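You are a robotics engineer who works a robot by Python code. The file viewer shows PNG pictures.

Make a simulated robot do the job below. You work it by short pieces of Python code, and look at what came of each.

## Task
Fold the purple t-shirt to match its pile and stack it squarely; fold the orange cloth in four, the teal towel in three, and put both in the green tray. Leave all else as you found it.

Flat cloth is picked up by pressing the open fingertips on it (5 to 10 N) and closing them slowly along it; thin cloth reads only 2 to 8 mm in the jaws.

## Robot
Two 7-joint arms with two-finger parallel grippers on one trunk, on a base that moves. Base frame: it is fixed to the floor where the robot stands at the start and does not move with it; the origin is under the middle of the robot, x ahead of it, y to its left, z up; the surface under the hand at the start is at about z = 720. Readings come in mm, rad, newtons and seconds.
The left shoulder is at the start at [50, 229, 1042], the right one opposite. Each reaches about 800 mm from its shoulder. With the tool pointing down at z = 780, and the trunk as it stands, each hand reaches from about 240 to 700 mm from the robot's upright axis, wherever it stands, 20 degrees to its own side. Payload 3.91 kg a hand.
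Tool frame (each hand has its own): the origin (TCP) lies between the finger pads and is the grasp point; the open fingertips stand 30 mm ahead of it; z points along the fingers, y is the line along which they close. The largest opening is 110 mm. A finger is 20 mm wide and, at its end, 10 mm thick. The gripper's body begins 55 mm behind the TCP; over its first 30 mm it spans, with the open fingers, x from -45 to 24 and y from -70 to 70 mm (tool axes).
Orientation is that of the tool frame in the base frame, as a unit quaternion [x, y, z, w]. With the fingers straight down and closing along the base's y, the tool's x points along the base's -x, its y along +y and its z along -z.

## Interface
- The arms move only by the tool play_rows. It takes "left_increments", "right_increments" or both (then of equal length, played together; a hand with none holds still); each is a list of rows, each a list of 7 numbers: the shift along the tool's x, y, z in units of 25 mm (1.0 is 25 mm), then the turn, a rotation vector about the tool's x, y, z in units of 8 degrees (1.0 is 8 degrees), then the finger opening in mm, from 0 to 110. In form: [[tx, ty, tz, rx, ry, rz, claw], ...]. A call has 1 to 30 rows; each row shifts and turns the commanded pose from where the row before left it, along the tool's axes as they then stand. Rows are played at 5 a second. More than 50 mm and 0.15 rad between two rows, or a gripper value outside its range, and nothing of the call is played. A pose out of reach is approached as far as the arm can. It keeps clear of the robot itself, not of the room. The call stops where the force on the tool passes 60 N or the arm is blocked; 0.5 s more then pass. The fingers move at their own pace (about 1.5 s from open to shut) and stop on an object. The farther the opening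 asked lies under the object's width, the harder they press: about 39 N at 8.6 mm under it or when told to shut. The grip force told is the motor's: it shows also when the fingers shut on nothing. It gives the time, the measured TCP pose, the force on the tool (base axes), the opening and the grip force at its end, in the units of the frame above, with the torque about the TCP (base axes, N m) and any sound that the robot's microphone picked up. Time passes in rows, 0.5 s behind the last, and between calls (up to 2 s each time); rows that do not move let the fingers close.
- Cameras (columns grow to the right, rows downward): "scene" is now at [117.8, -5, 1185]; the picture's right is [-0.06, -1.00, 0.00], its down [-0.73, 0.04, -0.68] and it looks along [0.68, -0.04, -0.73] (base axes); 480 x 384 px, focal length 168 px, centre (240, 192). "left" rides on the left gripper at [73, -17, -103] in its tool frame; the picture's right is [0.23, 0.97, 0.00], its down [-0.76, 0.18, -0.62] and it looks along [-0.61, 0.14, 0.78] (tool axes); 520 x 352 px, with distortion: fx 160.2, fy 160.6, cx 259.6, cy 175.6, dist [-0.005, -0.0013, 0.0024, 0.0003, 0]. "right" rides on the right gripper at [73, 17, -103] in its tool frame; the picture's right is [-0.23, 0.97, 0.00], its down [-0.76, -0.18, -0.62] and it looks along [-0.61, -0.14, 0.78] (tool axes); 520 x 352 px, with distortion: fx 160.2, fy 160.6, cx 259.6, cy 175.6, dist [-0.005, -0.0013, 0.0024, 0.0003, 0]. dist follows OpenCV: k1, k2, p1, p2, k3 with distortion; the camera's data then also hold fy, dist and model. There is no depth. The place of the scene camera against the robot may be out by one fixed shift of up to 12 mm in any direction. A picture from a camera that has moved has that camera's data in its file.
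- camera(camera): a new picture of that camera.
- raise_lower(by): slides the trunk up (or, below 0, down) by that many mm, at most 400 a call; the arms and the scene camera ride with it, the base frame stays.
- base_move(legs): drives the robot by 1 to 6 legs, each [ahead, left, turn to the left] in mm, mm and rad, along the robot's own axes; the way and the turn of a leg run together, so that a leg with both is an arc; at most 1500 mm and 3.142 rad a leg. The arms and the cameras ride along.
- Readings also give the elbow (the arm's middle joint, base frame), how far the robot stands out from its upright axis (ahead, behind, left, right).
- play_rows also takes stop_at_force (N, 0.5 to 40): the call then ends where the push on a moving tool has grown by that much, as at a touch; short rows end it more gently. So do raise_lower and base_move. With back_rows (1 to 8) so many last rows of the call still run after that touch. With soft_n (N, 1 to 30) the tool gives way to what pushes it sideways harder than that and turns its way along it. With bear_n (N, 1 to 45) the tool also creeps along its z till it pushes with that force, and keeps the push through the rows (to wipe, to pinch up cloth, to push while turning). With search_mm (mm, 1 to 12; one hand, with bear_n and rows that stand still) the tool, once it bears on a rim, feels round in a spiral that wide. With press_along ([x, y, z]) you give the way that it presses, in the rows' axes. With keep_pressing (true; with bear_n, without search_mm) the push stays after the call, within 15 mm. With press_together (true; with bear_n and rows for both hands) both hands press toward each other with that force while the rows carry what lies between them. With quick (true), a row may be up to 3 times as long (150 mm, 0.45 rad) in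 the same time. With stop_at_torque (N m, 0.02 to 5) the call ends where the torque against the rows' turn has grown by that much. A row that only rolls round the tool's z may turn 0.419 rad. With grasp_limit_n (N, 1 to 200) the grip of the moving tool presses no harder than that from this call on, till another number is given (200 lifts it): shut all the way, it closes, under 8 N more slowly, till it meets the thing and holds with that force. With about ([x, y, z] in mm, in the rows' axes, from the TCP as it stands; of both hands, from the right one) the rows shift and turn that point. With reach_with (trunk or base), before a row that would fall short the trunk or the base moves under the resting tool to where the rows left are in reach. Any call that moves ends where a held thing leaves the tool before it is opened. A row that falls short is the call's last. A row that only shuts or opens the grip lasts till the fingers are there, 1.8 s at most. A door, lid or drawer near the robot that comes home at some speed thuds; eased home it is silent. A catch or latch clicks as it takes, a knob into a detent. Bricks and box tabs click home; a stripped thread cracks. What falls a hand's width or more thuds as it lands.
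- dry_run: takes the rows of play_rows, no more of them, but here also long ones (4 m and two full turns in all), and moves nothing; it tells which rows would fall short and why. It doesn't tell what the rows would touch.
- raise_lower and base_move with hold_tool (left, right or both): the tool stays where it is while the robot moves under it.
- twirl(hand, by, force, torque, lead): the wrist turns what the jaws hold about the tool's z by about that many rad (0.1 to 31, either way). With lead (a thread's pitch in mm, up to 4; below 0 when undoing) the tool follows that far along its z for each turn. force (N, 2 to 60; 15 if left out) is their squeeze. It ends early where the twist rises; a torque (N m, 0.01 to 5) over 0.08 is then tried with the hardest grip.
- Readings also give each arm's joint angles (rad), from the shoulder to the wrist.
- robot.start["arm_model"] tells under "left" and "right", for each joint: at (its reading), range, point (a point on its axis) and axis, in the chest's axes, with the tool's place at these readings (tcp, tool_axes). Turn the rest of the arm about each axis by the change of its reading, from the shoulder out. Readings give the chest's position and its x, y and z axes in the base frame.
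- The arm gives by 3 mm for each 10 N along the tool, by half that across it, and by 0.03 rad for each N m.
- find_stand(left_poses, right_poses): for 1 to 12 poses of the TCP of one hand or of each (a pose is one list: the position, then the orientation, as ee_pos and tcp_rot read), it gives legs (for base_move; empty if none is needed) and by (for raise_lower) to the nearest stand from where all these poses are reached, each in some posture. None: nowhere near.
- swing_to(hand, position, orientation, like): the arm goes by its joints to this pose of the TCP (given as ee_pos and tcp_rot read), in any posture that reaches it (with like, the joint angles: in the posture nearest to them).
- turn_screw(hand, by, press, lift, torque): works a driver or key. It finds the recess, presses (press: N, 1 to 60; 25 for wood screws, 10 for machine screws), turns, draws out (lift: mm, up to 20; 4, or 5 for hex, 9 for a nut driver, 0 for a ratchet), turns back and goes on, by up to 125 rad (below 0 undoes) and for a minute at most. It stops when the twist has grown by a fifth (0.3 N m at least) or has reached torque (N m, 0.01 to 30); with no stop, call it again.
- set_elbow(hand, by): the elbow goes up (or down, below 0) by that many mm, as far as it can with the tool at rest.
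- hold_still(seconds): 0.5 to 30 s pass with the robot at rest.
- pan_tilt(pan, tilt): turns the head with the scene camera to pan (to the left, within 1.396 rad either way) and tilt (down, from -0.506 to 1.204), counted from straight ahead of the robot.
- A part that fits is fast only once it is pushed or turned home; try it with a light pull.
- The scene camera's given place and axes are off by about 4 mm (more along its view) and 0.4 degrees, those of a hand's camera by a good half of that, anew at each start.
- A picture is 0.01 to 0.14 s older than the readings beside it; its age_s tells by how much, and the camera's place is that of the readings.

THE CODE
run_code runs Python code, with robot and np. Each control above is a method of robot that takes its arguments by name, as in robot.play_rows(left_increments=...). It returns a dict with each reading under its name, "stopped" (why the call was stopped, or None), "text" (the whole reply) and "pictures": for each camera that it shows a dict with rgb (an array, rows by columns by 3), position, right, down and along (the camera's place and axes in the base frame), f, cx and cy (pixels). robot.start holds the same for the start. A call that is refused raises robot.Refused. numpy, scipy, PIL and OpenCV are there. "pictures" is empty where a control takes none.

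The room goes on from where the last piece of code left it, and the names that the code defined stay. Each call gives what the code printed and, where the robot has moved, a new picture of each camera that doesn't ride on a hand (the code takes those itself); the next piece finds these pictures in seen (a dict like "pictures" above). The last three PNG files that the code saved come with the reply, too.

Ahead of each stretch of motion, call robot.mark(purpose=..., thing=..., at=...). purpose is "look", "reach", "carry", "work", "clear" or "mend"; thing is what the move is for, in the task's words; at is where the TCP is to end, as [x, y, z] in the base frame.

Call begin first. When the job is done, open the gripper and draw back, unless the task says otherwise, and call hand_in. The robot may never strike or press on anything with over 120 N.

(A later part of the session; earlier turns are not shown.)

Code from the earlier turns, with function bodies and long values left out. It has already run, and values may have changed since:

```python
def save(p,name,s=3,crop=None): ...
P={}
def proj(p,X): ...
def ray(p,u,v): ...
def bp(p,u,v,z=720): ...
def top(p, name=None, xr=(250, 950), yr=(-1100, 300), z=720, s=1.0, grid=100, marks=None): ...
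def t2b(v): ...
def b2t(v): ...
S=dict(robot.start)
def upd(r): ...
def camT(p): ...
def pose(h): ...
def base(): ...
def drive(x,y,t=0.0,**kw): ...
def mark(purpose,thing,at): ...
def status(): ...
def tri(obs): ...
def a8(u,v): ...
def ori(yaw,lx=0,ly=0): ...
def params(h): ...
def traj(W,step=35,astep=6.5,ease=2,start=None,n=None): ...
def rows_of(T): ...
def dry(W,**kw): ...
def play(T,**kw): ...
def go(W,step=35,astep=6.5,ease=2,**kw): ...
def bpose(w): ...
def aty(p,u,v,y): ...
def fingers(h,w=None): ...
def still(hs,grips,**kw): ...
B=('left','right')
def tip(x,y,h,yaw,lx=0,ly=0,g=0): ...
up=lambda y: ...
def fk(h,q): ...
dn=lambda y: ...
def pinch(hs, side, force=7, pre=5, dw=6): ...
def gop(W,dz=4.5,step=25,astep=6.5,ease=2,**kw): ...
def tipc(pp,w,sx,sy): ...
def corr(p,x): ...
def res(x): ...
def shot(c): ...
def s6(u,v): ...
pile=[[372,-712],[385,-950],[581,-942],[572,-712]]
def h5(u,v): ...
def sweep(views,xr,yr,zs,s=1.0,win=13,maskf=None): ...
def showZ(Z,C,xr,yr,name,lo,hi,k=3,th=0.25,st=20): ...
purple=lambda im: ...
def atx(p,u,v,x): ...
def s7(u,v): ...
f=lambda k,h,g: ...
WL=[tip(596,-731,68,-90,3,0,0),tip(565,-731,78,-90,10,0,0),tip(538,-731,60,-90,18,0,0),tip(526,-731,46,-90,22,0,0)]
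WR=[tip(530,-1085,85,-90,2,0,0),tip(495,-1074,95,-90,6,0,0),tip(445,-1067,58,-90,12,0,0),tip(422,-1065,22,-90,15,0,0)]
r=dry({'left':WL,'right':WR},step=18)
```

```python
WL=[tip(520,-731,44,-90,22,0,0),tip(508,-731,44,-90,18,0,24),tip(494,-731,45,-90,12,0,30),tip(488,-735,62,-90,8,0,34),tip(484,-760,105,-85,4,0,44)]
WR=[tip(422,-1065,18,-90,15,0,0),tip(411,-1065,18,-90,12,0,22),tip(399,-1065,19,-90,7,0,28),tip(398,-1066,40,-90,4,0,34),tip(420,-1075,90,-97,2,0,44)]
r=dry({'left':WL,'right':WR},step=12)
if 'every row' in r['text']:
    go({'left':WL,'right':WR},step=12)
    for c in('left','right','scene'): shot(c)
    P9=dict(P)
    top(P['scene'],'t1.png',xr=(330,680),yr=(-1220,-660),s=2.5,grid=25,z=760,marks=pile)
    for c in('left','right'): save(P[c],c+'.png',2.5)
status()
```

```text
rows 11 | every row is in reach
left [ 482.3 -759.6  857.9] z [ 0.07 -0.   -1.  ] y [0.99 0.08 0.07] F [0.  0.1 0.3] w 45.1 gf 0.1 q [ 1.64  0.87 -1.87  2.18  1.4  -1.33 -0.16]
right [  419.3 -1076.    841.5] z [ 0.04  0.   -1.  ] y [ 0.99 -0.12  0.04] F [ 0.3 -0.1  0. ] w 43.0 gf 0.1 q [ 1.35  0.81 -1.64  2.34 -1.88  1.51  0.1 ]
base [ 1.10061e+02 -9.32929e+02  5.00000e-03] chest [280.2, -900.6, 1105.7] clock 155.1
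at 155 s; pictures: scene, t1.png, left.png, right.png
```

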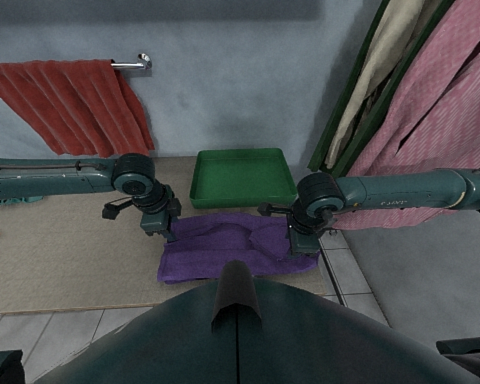

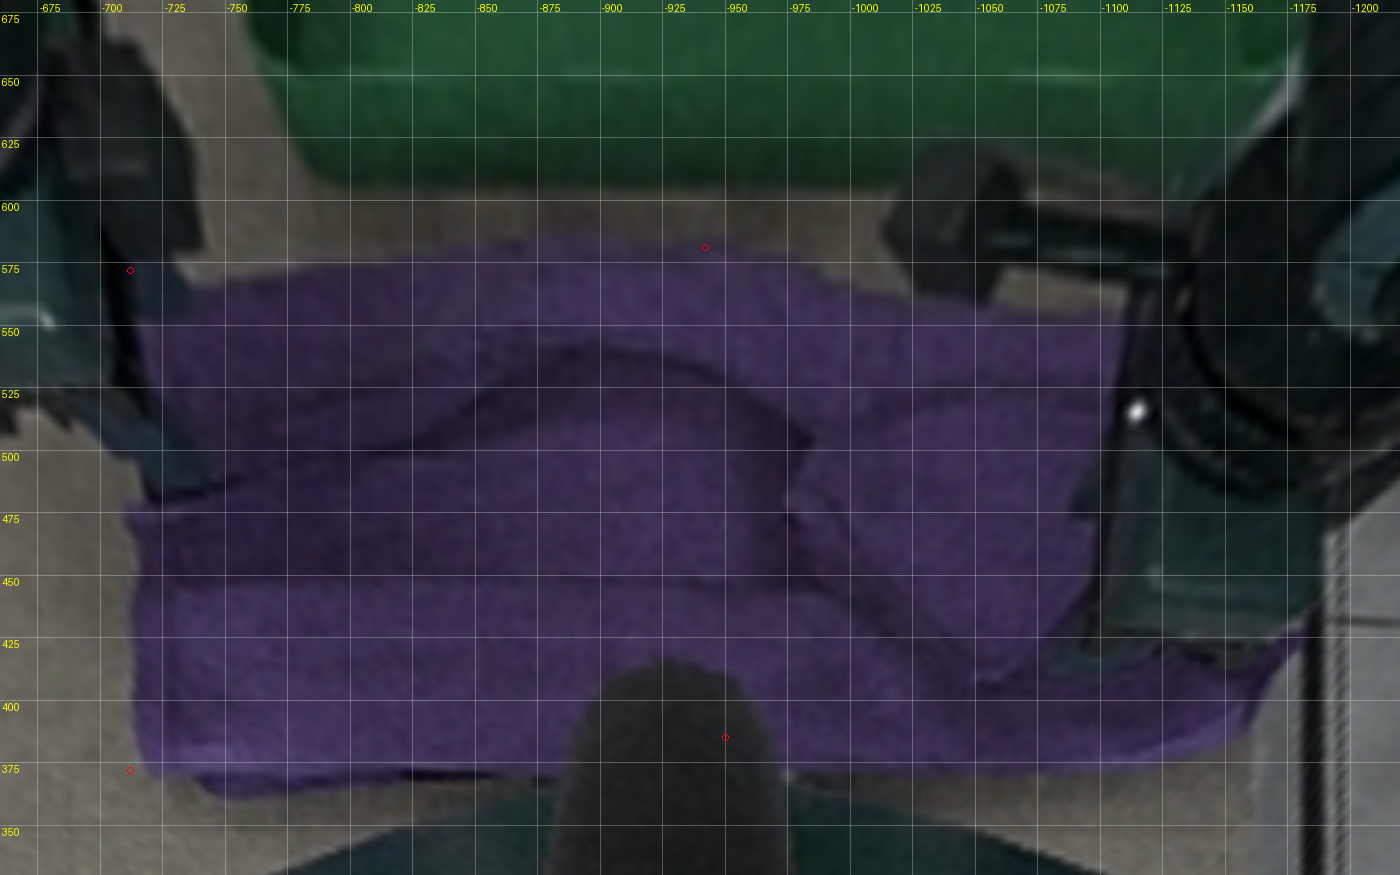

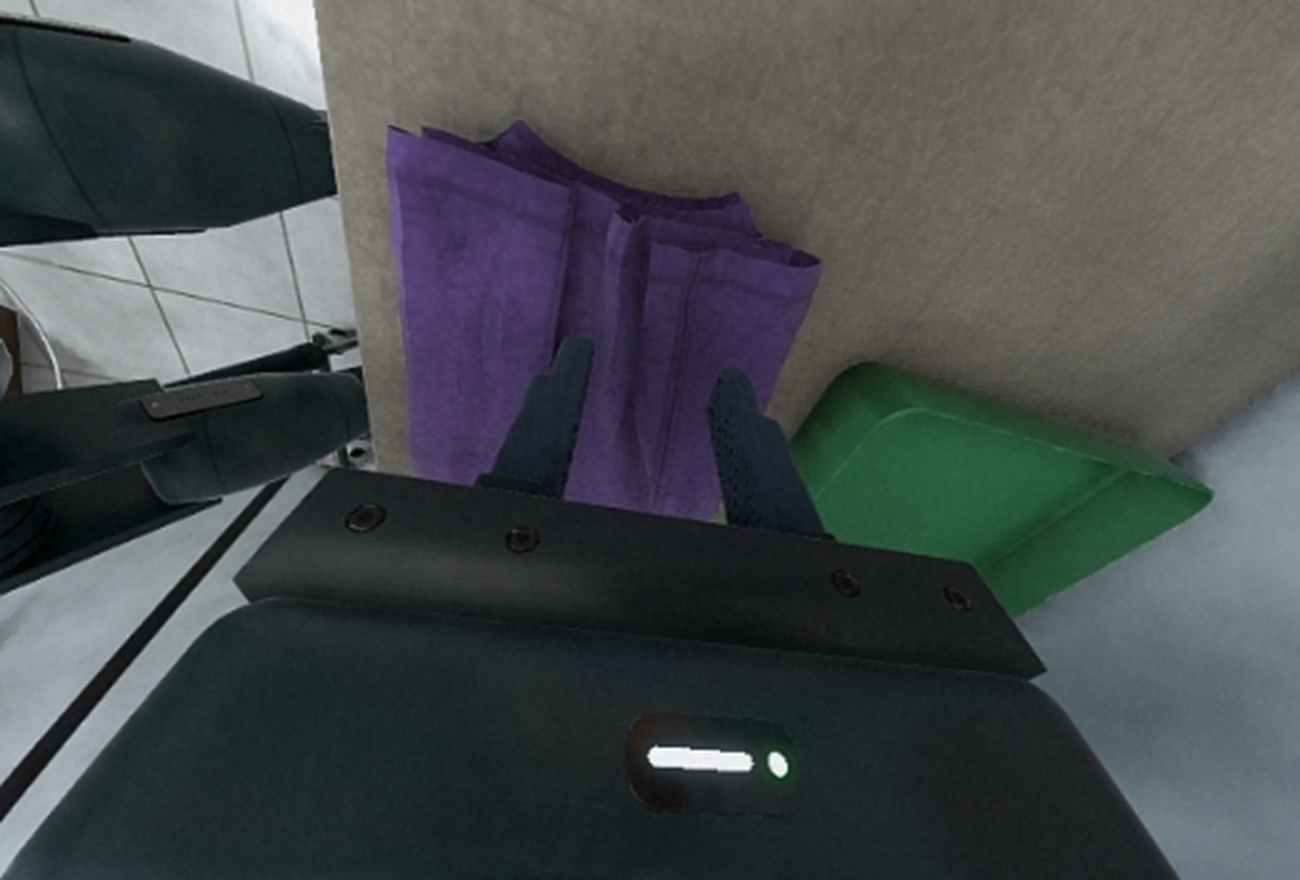

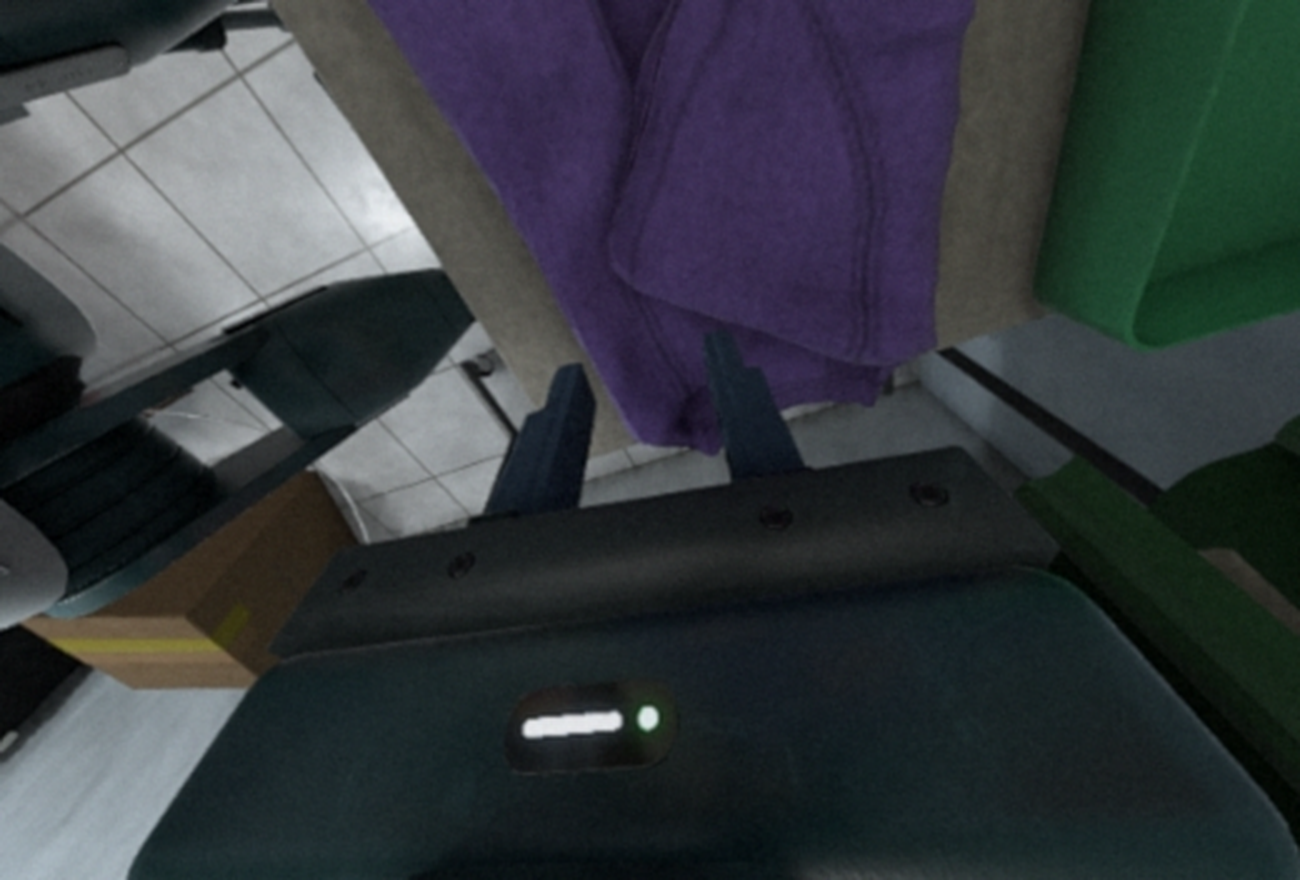

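```python
WL=[tip(440,-950,110,-40,0,0,52),tip(405,-1120,75,0,0,-3,52),tip(405,-1140,52,0,0,-3,52)]
WR=[tip(520,-1115,100,-145,4,0,52),tip(553,-1138,72,-180,3,0,52),tip(555,-1140,52,-180,2,0,52)]
r=dry({'left':WL,'right':WR})
if 'every row' in r['text']:
    mark('work','purple t-shirt',[405,-1140,757])
    go({'left':WL,'right':WR})
status(); print(b2t(S['right_elbow']))
for c in('left','right'): shot(c)
top(P['left'],'t2.png',xr=(340,560),yr=(-1230,-1030),s=4,grid=20,z=730,marks=fingers('left'))
top(P['right'],'t3.png',xr=(420,640),yr=(-1230,-1030),s=4,grid=20,z=730,marks=fingers('right'))
```

```text
rows 17 | every row is in reach
left [  407.  -1138.2   802.5] z [-0.   -0.05 -1.  ] y [-0.    1.   -0.05] F [-0.3  0.1  0.2] w 51.1 gf 0.0 q [ 1.36 -0.36 -1.77  1.35  1.4  -1.36  1.74]
right [  553.6 -1140.2   804.3] z [ 0.04 -0.   -1.  ] y [-0. -1.  0.] F [ 0.3 -0.5 -0.1] w 51.0 gf 0.0 q [ 1.25  0.84 -1.52  1.84 -1.86  1.43  1.02]
base [ 1.10061e+02 -9.32929e+02  5.00000e-03] chest [279.9, -900.4, 1106.9] clock 159.0
[  373.82846099 -1382.59723049  1036.8       ]
at 159 s; pictures: scene, t2.png, t3.png
```

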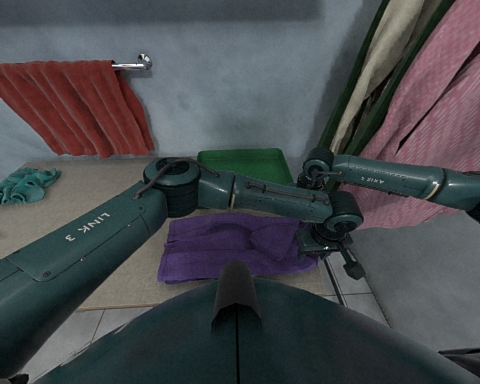

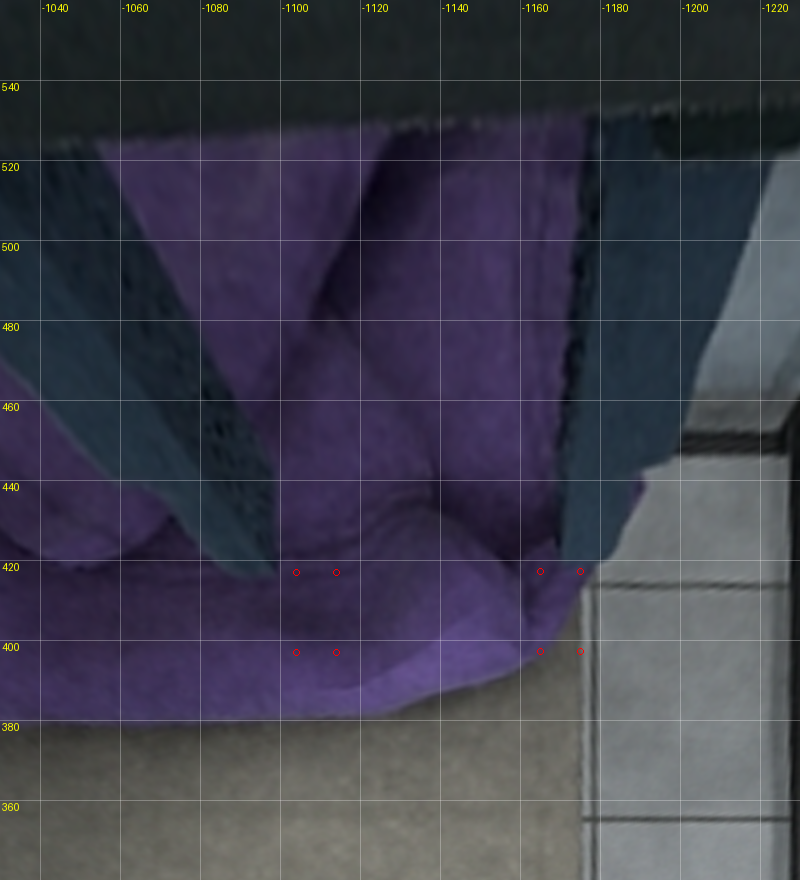

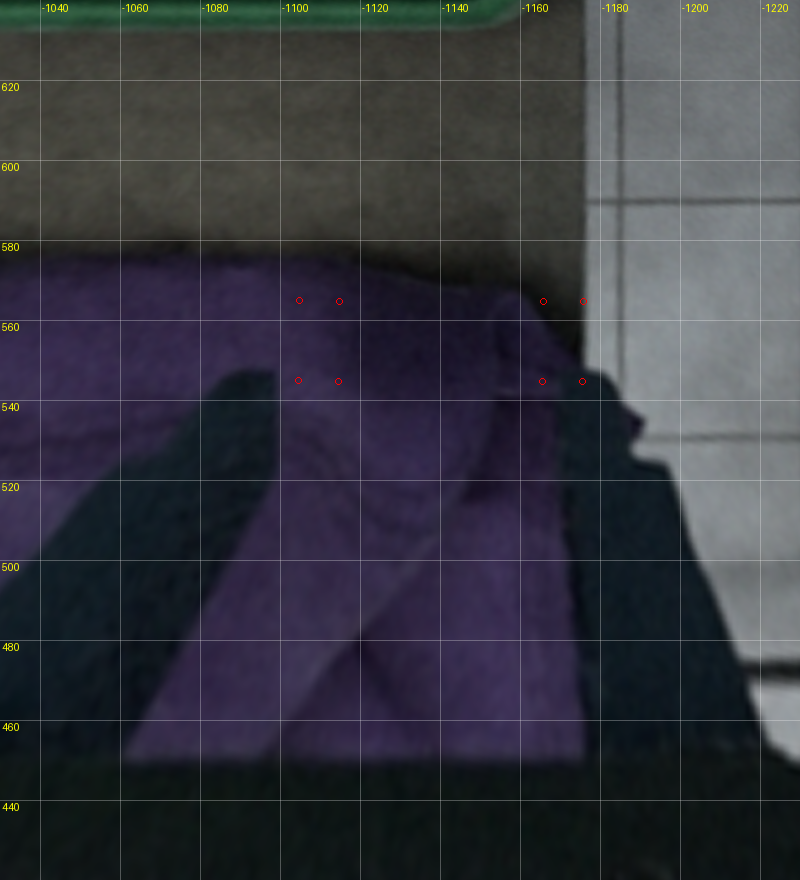

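```python
W={'left':[tip(407,-1146,13,0,0,-1,52)],'right':[tip(554,-1146,13,-180,0,0,52)]}
r=dry(W)
if 'every row' in r['text']:
    go(W,step=18,ease=1)
    pinch(B,{'left':1,'right':-1},force=7,pre=6); status(); print(b2t(S['right_elbow']))
    for c in('left','right'): shot(c); save(P[c],c+'.png',4,(130,40,390,240))
```

```text
rows 4 | every row is in reach
left [  406.1 -1123.8   755.1] z [ 0.   -0.03 -1.  ] y [-0.    1.   -0.03] F [-0.7 -3.1  7.2] w 4.7 gf 39.4 q [ 1.22 -0.33 -1.8   1.32  1.27 -1.36  1.72]
right [  554.5 -1123.5   753.7] z [ 0. -0. -1.] y [-0. -1.  0.] F [ 0.6 -3.4  6.5] w 6.1 gf 15.1 q [ 1.16  0.75 -1.56  1.73 -1.92  1.36  1.02]
base [ 1.09962e+02 -9.32911e+02  5.00000e-03] chest [279.3, -900.6, 1108.3] clock 163.8
[  384.89387508 -1361.14573611  1013.        ]
at 164 s; pictures: scene, left.png, right.png
```

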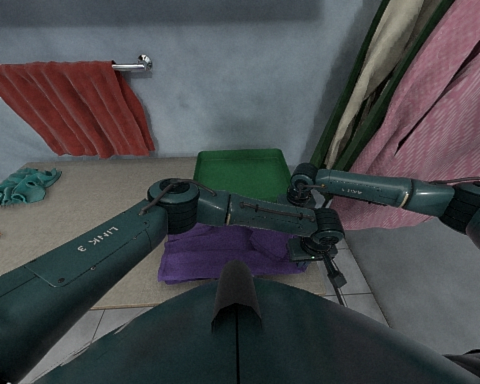

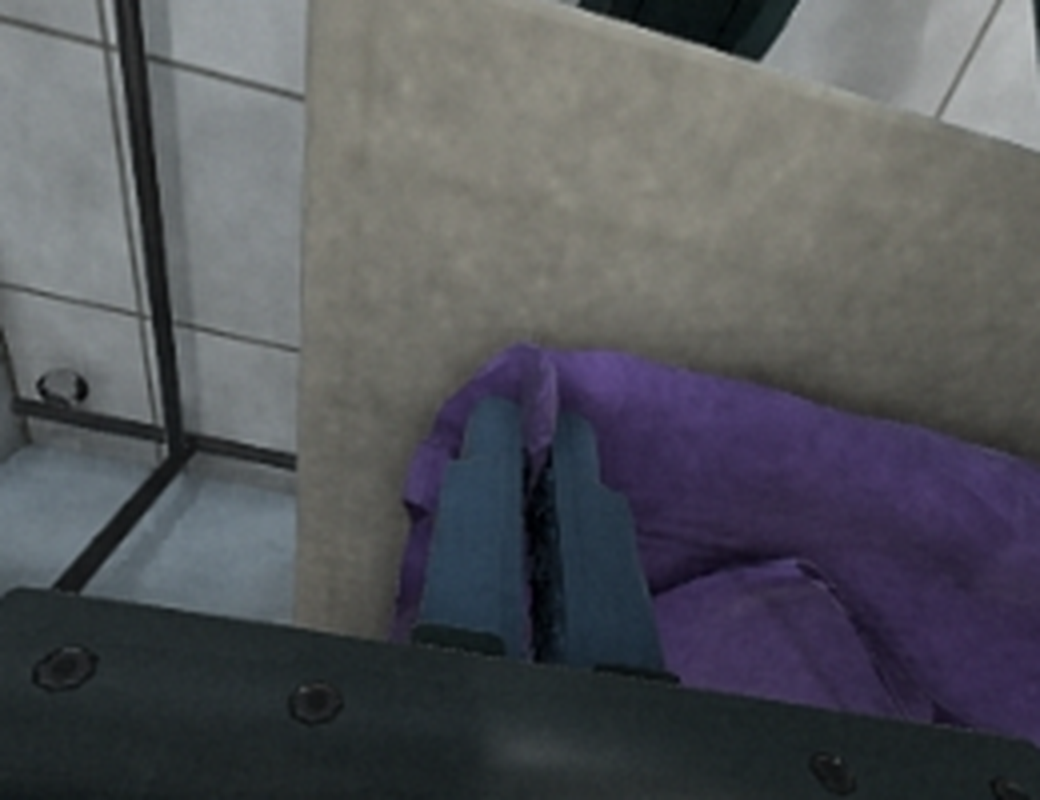

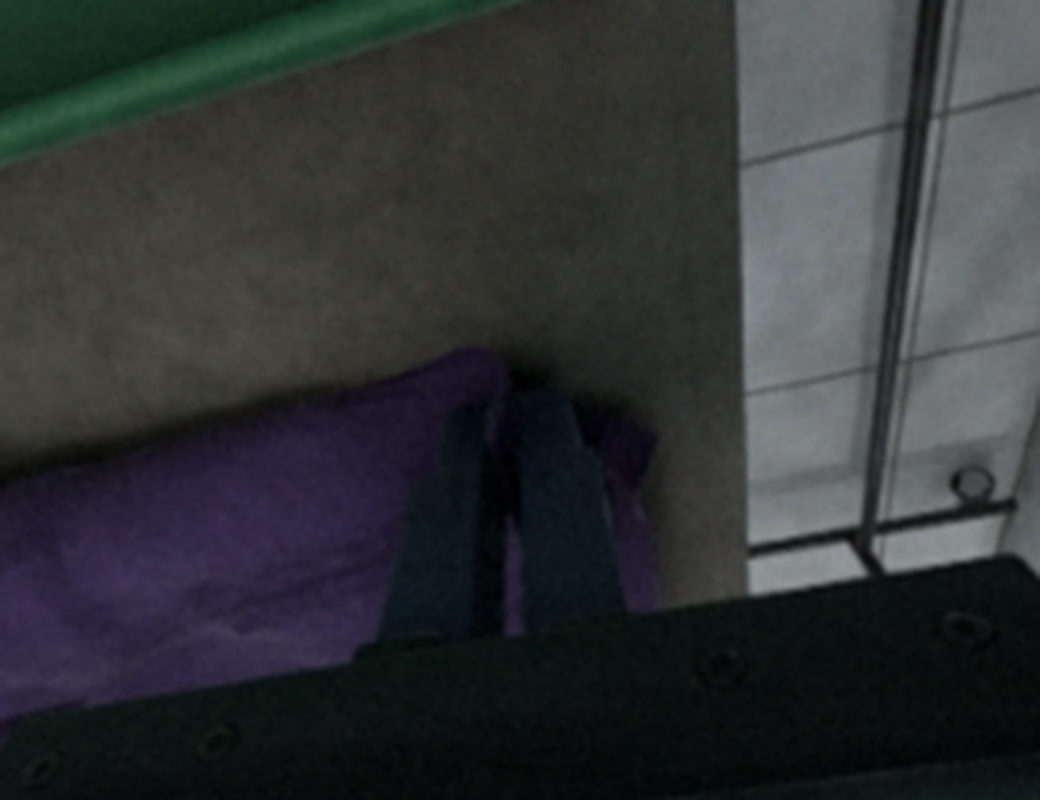

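```python
status()
shot('scene'); save(P['scene'],'s.png',2)
top(P['scene'],'t.png',xr=(300,750),yr=(-1250,-600),z=740,s=1.6,grid=50)
```

```text
left [  406.1 -1123.8   755.1] z [ 0.   -0.03 -1.  ] y [-0.    1.   -0.03] F [-0.7 -3.1  7.2] w 4.7 gf 39.4 q [ 1.22 -0.33 -1.8   1.32  1.27 -1.36  1.72]
right [  554.5 -1123.5   753.7] z [ 0. -0. -1.] y [-0. -1.  0.] F [ 0.6 -3.4  6.5] w 6.1 gf 15.1 q [ 1.16  0.75 -1.56  1.73 -1.92  1.36  1.02]
base [ 1.09962e+02 -9.32911e+02  5.00000e-03] chest [279.3, -900.6, 1108.3] clock 163.8
at 164 s; pictures: s.png, t.png
```

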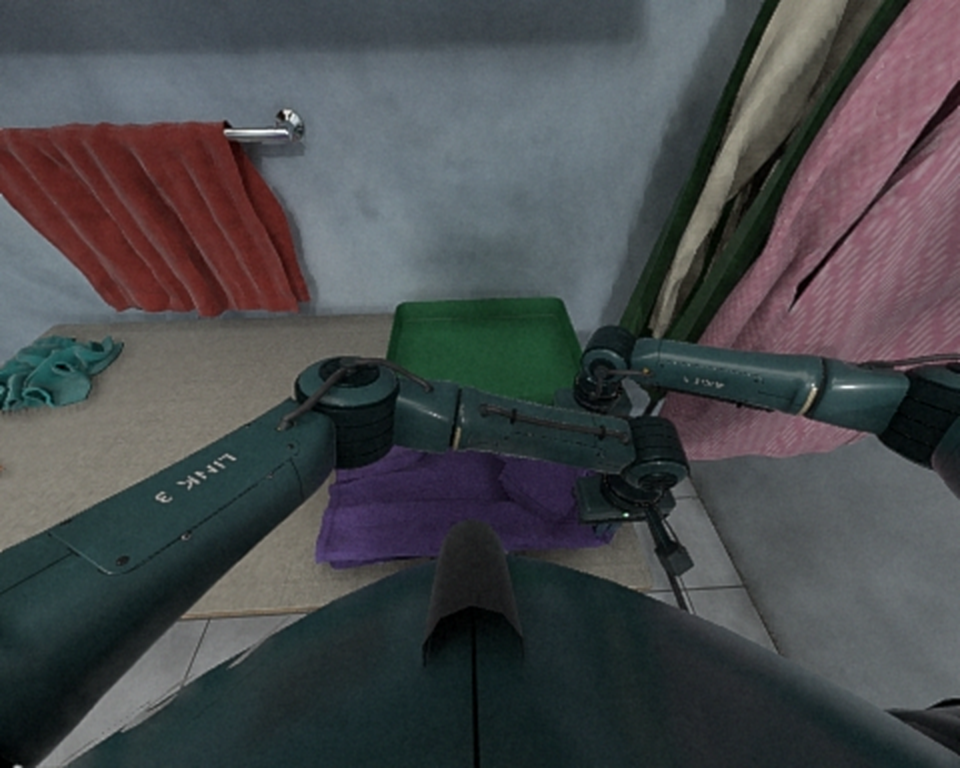

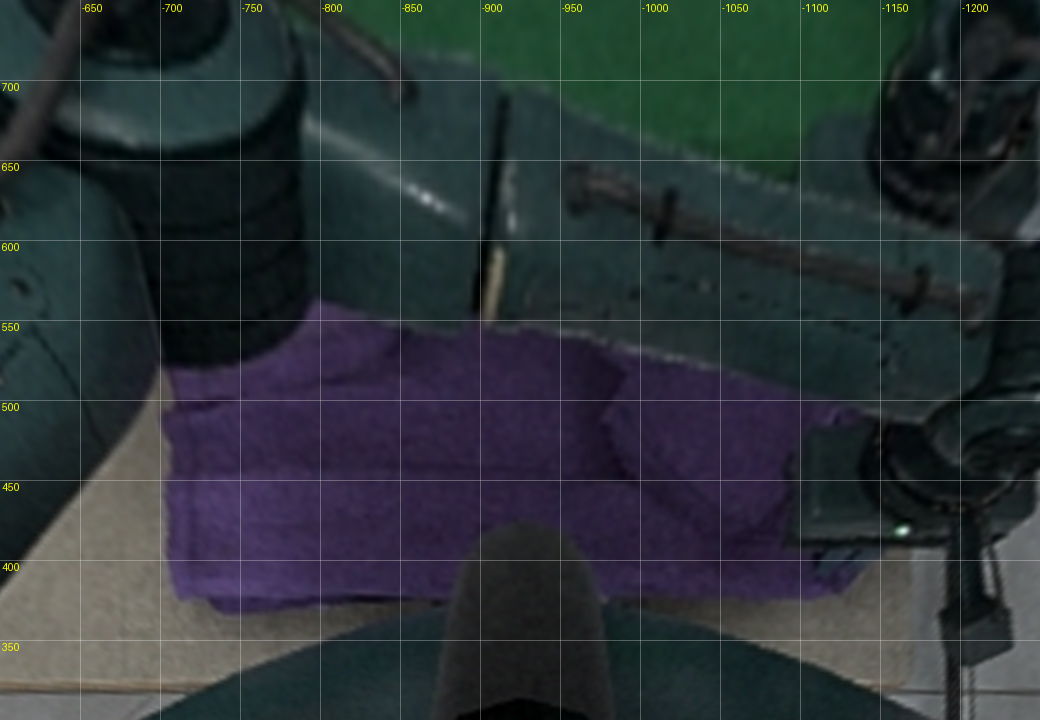

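```python
mark('work','purple t-shirt',[402,-775,810])
W={'left':[tip(406,-1100,70,0,0,0),tip(405,-1050,150,0,0,0),tip(404,-1000,190,0,0,0)],
   'right':[tip(554,-1100,70,-180,0,0),tip(553,-1050,150,-180,0,0),tip(552,-1000,190,-180,0,0)]}
r=dry(W,step=25)
if 'every row' in r['text']:
    gop(W,step=25); status()
    shot('scene'); save(P['scene'],'s.png',2)
    shot('left'); save(P['left'],'l.png',2); shot('right'); save(P['right'],'r.png',2)
```

```text
rows 12 | every row is in reach
left [ 405.2 -998.9  944.2] z [-0.  0. -1.] y [-0.  1.  0.] F [0.2 0.2 0.1] w 4.6 gf 39.5 q [ 1.52  0.05 -1.45  1.92  1.57 -1.7   1.87]
right [ 551.5 -998.4  943.8] z [-0.    0.01 -1.  ] y [ 0.   -1.   -0.01] F [-0.4 -0.  -0.4] w 5.0 gf 39.3 q [ 1.47  0.44 -1.37  1.74 -1.63  1.74  1.29]
base [ 1.10061e+02 -9.32929e+02  5.00000e-03] chest [280.1, -900.5, 1107.8] clock 166.6
at 168 s; pictures: scene, s.png, l.png, r.png
```

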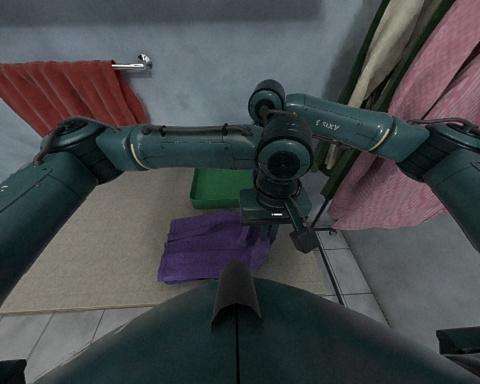

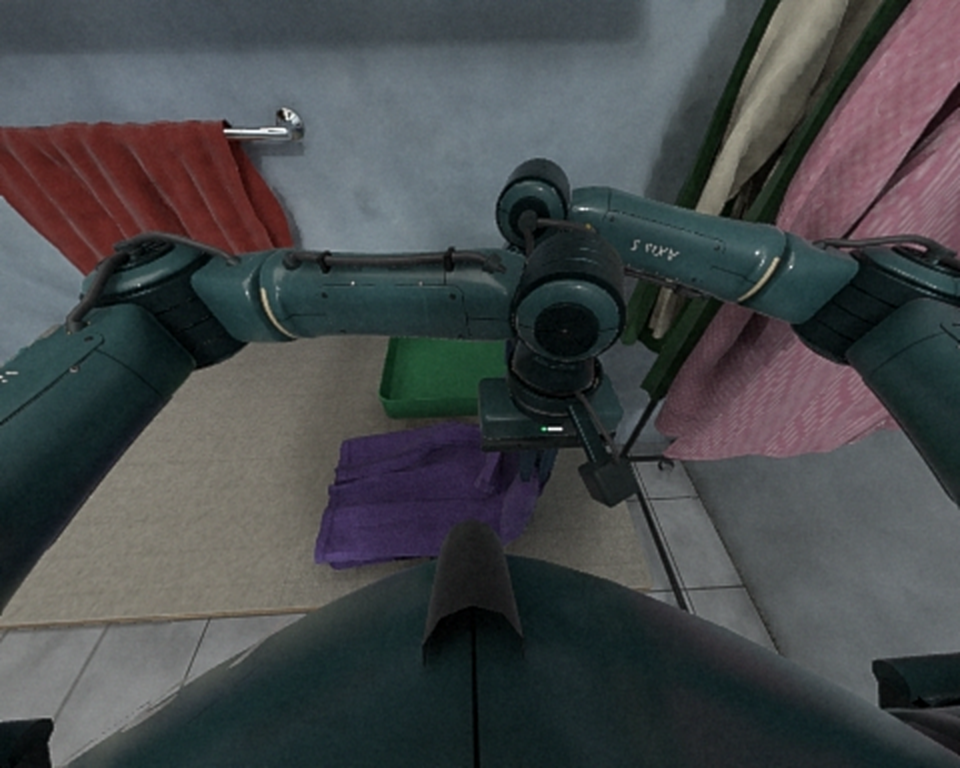

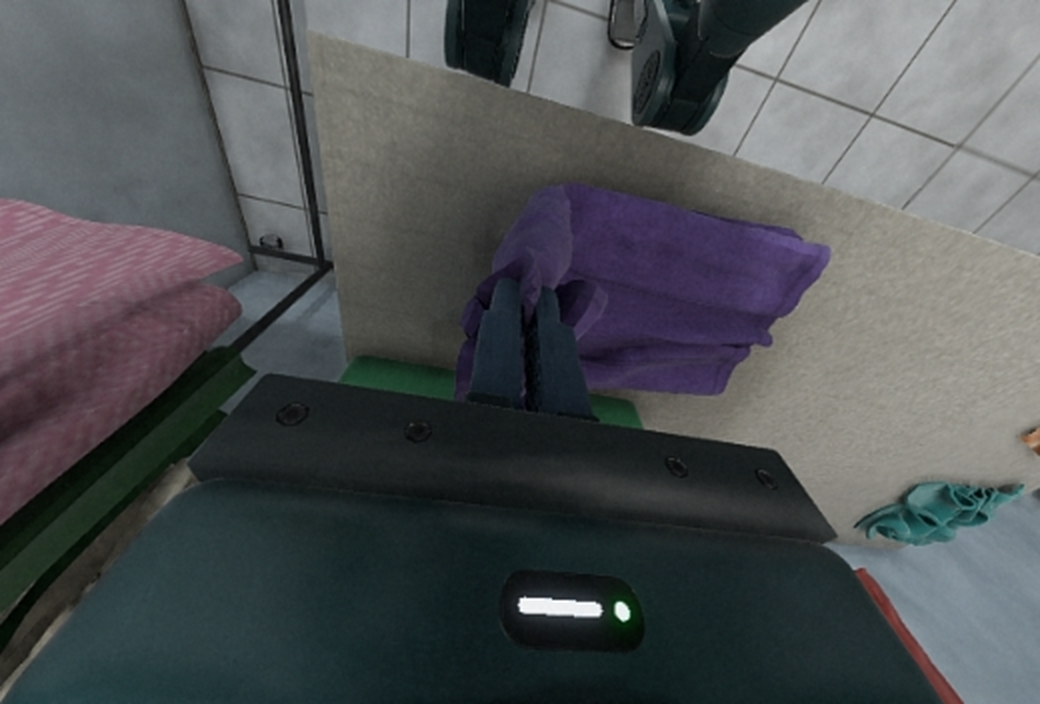

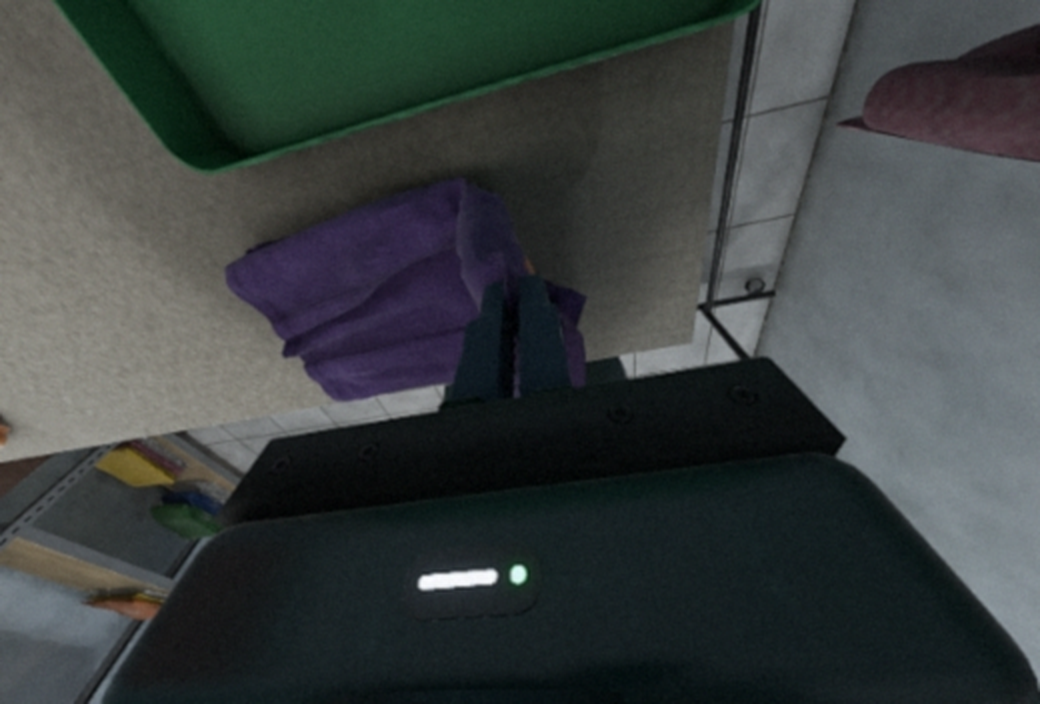

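```python
drive(110,-826,0.0); status()
W={'left':[tip(403,-830,152,0,0,8),tip(402,-795,104,0,0,18),tip(402,-780,72,0,0,24)],
   'right':[tip(550,-830,152,-180,0,8),tip(549,-795,104,-180,0,18),tip(549,-780,72,-180,0,24)]}
r=dry(W,step=25)
if 'every row' in r['text']:
    go(W,step=25); status()
shot('scene'); save(P['scene'],'s.png',2)
shot('left'); save(P['left'],'l.png',2); shot('right'); save(P['right'],'r.png',2)
```

```text
left [ 404.4 -894.5  944.2] z [-0.    0.01 -1.  ] y [0.01 1.   0.01] F [ 0.4 -0.1  0. ] w 4.6 gf 39.0 q [ 1.52  0.05 -1.45  1.92  1.57 -1.71  1.86]
right [ 551.1 -894.2  943.3] z [-0.  0. -1.] y [ 0. -1. -0.] F [-0.5 -0.3  0. ] w 5.0 gf 38.5 q [ 1.47  0.44 -1.37  1.74 -1.63  1.74  1.29]
base [ 1.09181e+02 -8.29970e+02 -2.00000e-03] chest [260.3, -795.5, 1107.9] clock 169.4
rows 9 | every row is in reach
left [ 401.6 -791.6  821.7] z [-0.    0.41 -0.91] y [0.   0.91 0.41] F [0.5 0.1 0.5] w 4.6 gf 38.5 q [ 1.45  0.11 -1.84  1.94  1.48 -1.75  1.87]
right [ 548.3 -792.4  821.8] z [ 0.    0.41 -0.91] y [ 0.   -0.91 -0.41] F [ 0.  -0.4  0.3] w 4.9 gf 39.1 q [ 1.14  0.36 -1.39  1.65 -1.83  1.23  1.22]
base [ 1.09155e+02 -8.29558e+02 -2.00000e-03] chest [260.1, -795.0, 1107.5] clock 171.7
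at 173 s; pictures: scene, s.png, l.png, r.png
```

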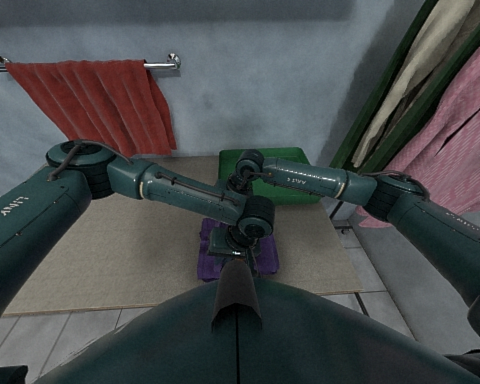

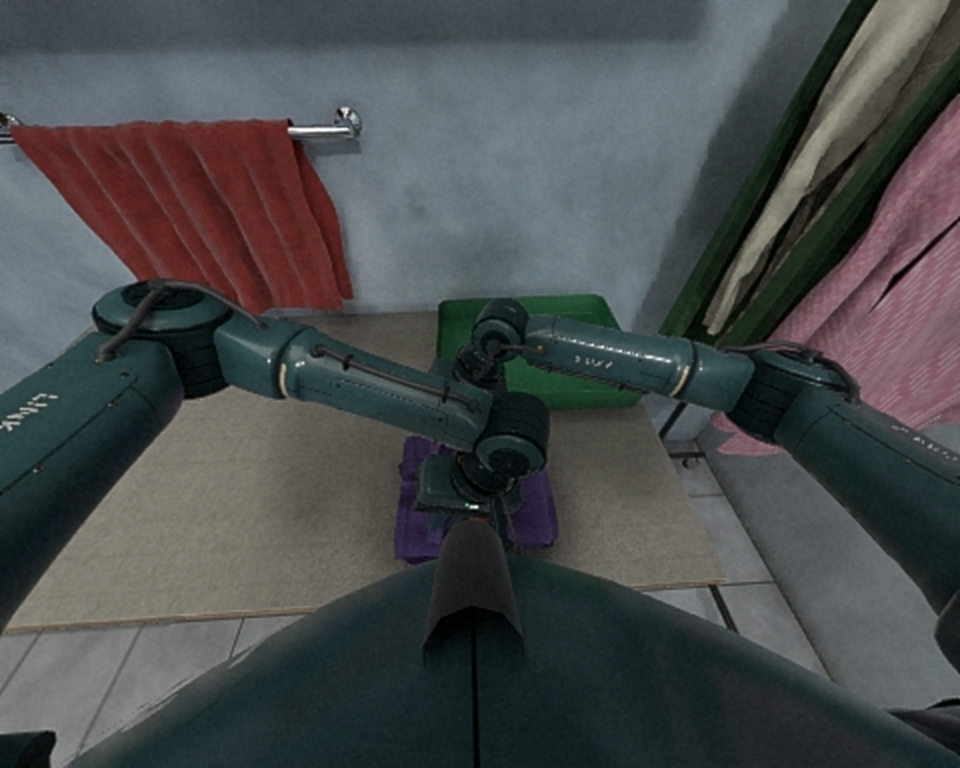

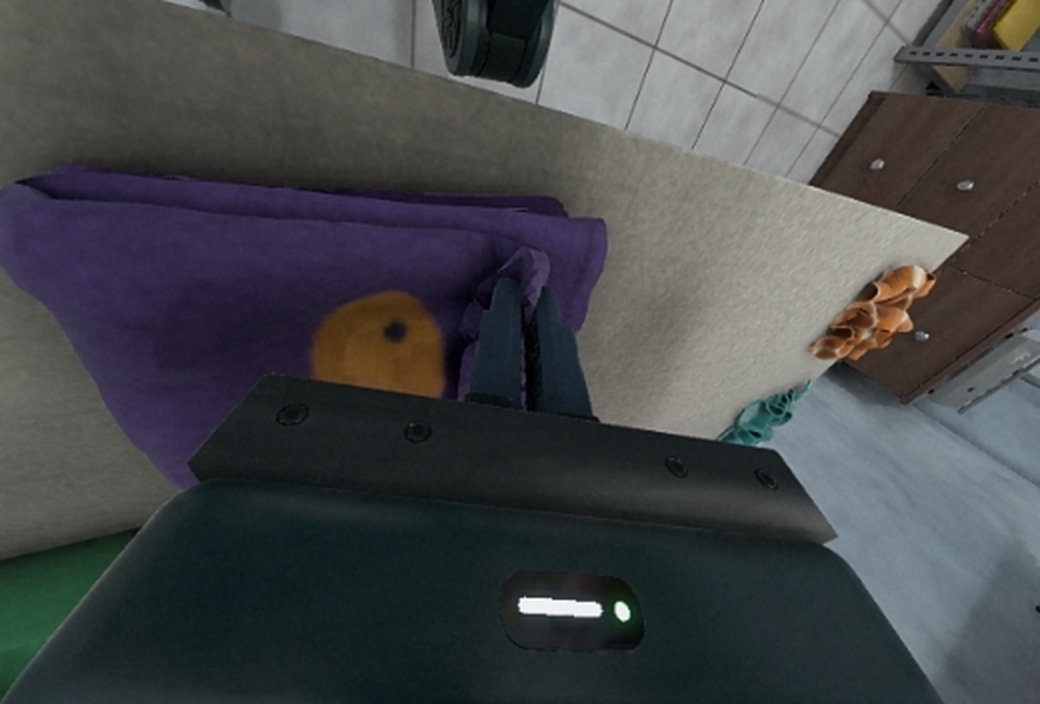

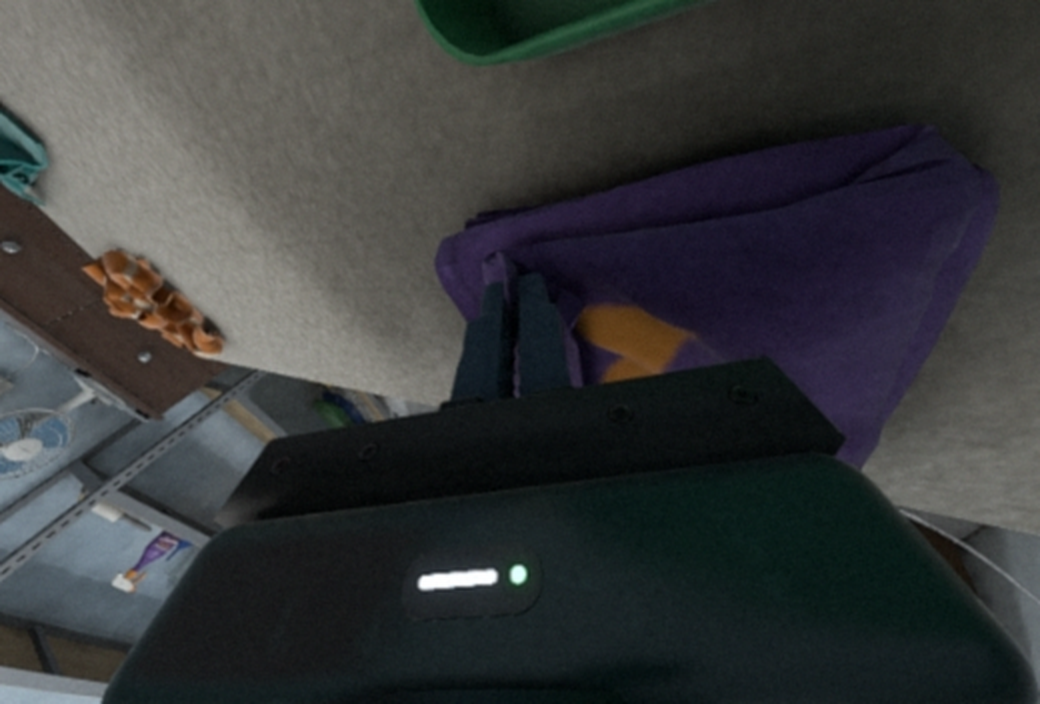

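```python
print(pile)
top(P['left'],'tl.png',xr=(320,620),yr=(-1020,-660),z=765,s=2.5,grid=50,marks=pile)
top(P['right'],'tr.png',xr=(350,650),yr=(-1020,-660),z=765,s=2.5,grid=50,marks=pile)
top(P['scene'],'t.png',xr=(320,650),yr=(-1020,-660),z=765,s=2.5,grid=50,marks=pile)
```

```text
[[372, -712], [385, -950], [581, -942], [572, -712]]
at 173 s; pictures: tl.png, tr.png, t.png
```

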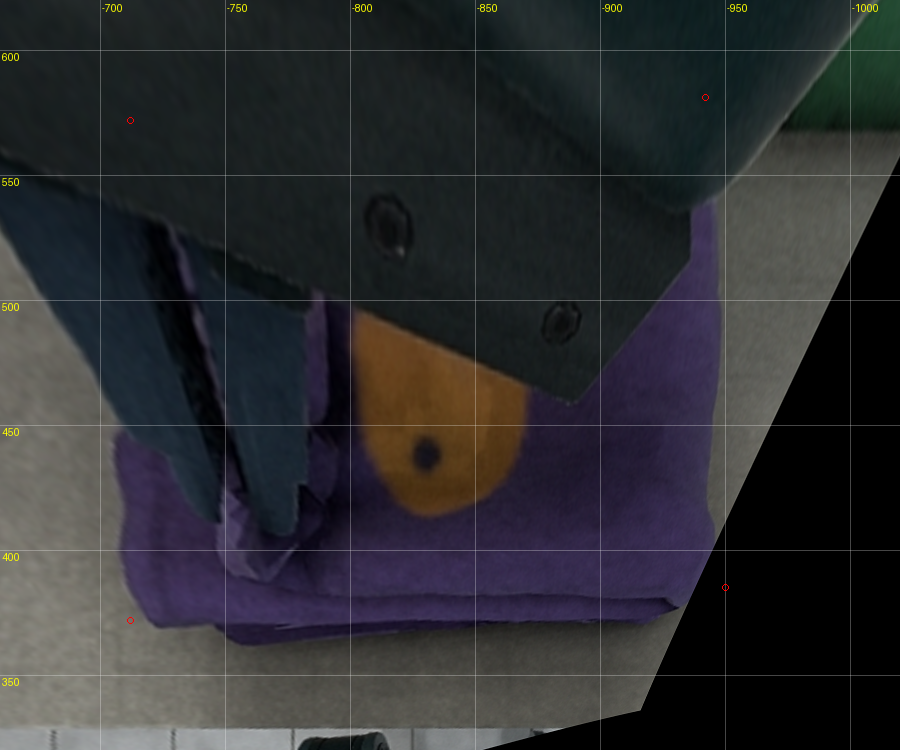

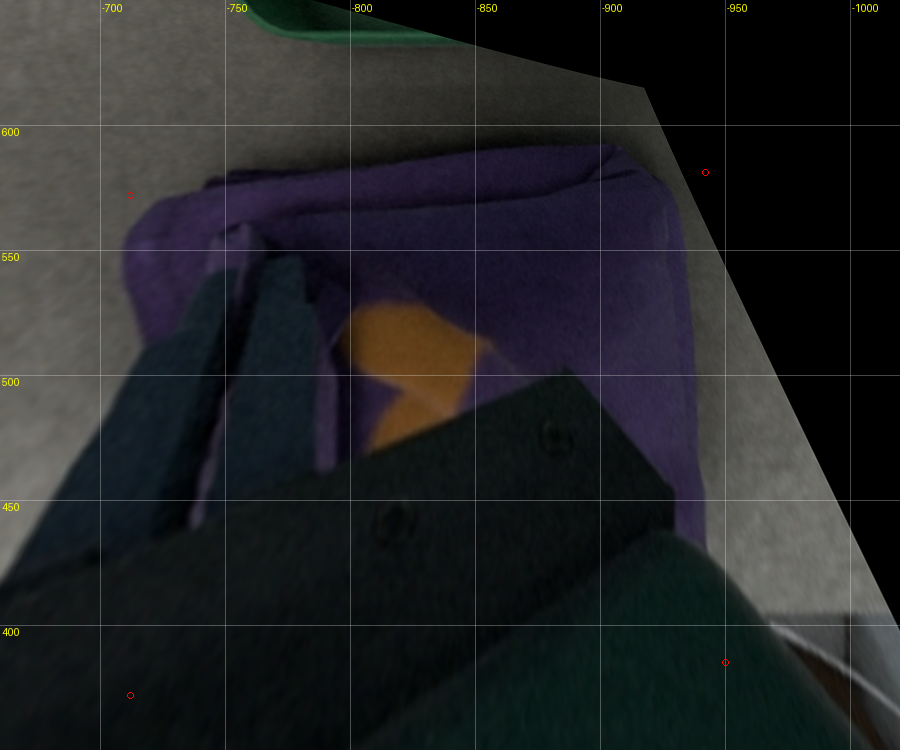

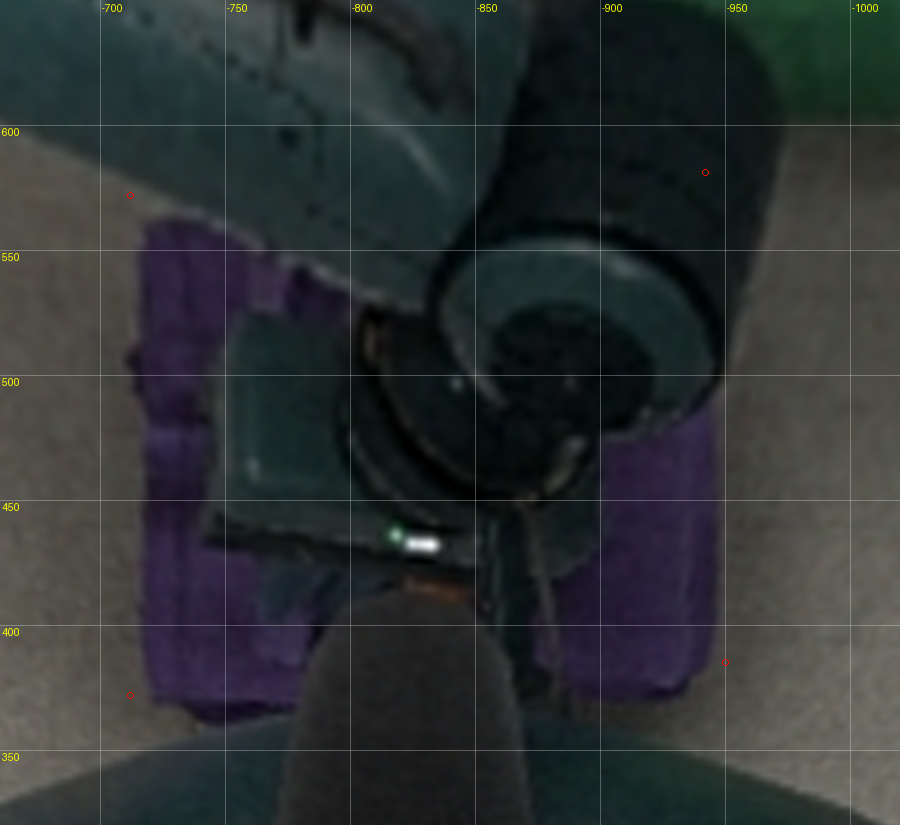

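```python
def rel(ly):
    W={'left':[tip(402,-778,60,0,0,ly)],'right':[tip(549,-779,60,-180,0,ly)]}
    return W
for ly in (-24,-18,-12):
    W=rel(ly); r=dry(W,step=25)
    if 'every row' in r['text']: break
print(ly)
W2={'left':W['left']+[tip(402,-767,60,0,0,ly,26),tip(402,-728,60,0,0,ly/3,26),tip(402,-715,110,0,0,0,26)],
    'right':W['right']+[tip(549,-768,60,-180,0,ly,26),tip(549,-728,60,-180,0,ly/3,26),tip(549,-715,110,-180,0,0,26)]}
r=dry(W2,step=25)
```

```text
rows 10 | every row is in reach
-24
rows 18 | every row is in reach
at 175 s; pictures: scene
```

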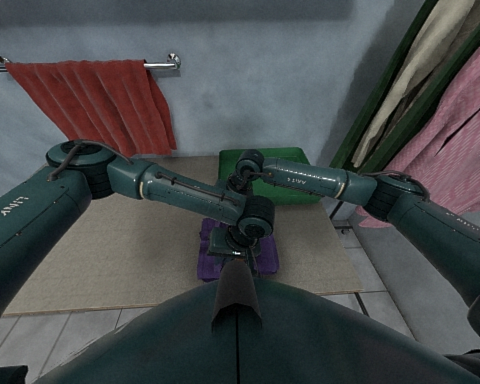

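```python
W={'left':[tip(402,-779,66,0,0,0),tip(402,-778,60,0,0,-24)],'right':[tip(549,-780,66,-180,0,0),tip(549,-779,60,-180,0,-24)]}
go(W,step=25,astep=8); status()
shot('scene'); shot('left'); shot('right')
save(P['left'],'l.png',2); save(P['right'],'r.png',2)
top(P['scene'],'t.png',xr=(320,650),yr=(-1020,-660),z=765,s=2.5,grid=50,marks=pile)
```

```text
left [ 402.4 -765.7  809.6] z [ 0.01 -0.41 -0.91] y [ 0.    0.91 -0.41] F [0.1 0.4 0.7] w 4.6 gf 39.0 q [ 1.25  0.8  -1.74  2.31  1.13 -1.02  1.56]
right [ 549.7 -766.2  809.9] z [-0.   -0.4  -0.91] y [-0.01 -0.91  0.4 ] F [0.2 0.1 0.6] w 4.8 gf 38.7 q [ 1.34 -0.23 -1.69  1.03 -1.84  1.8   1.3 ]
base [ 1.09236e+02 -8.29674e+02 -2.00000e-03] chest [260.1, -795.0, 1108.2] clock 177.1
at 178 s; pictures: scene, l.png, r.png, t.png
```

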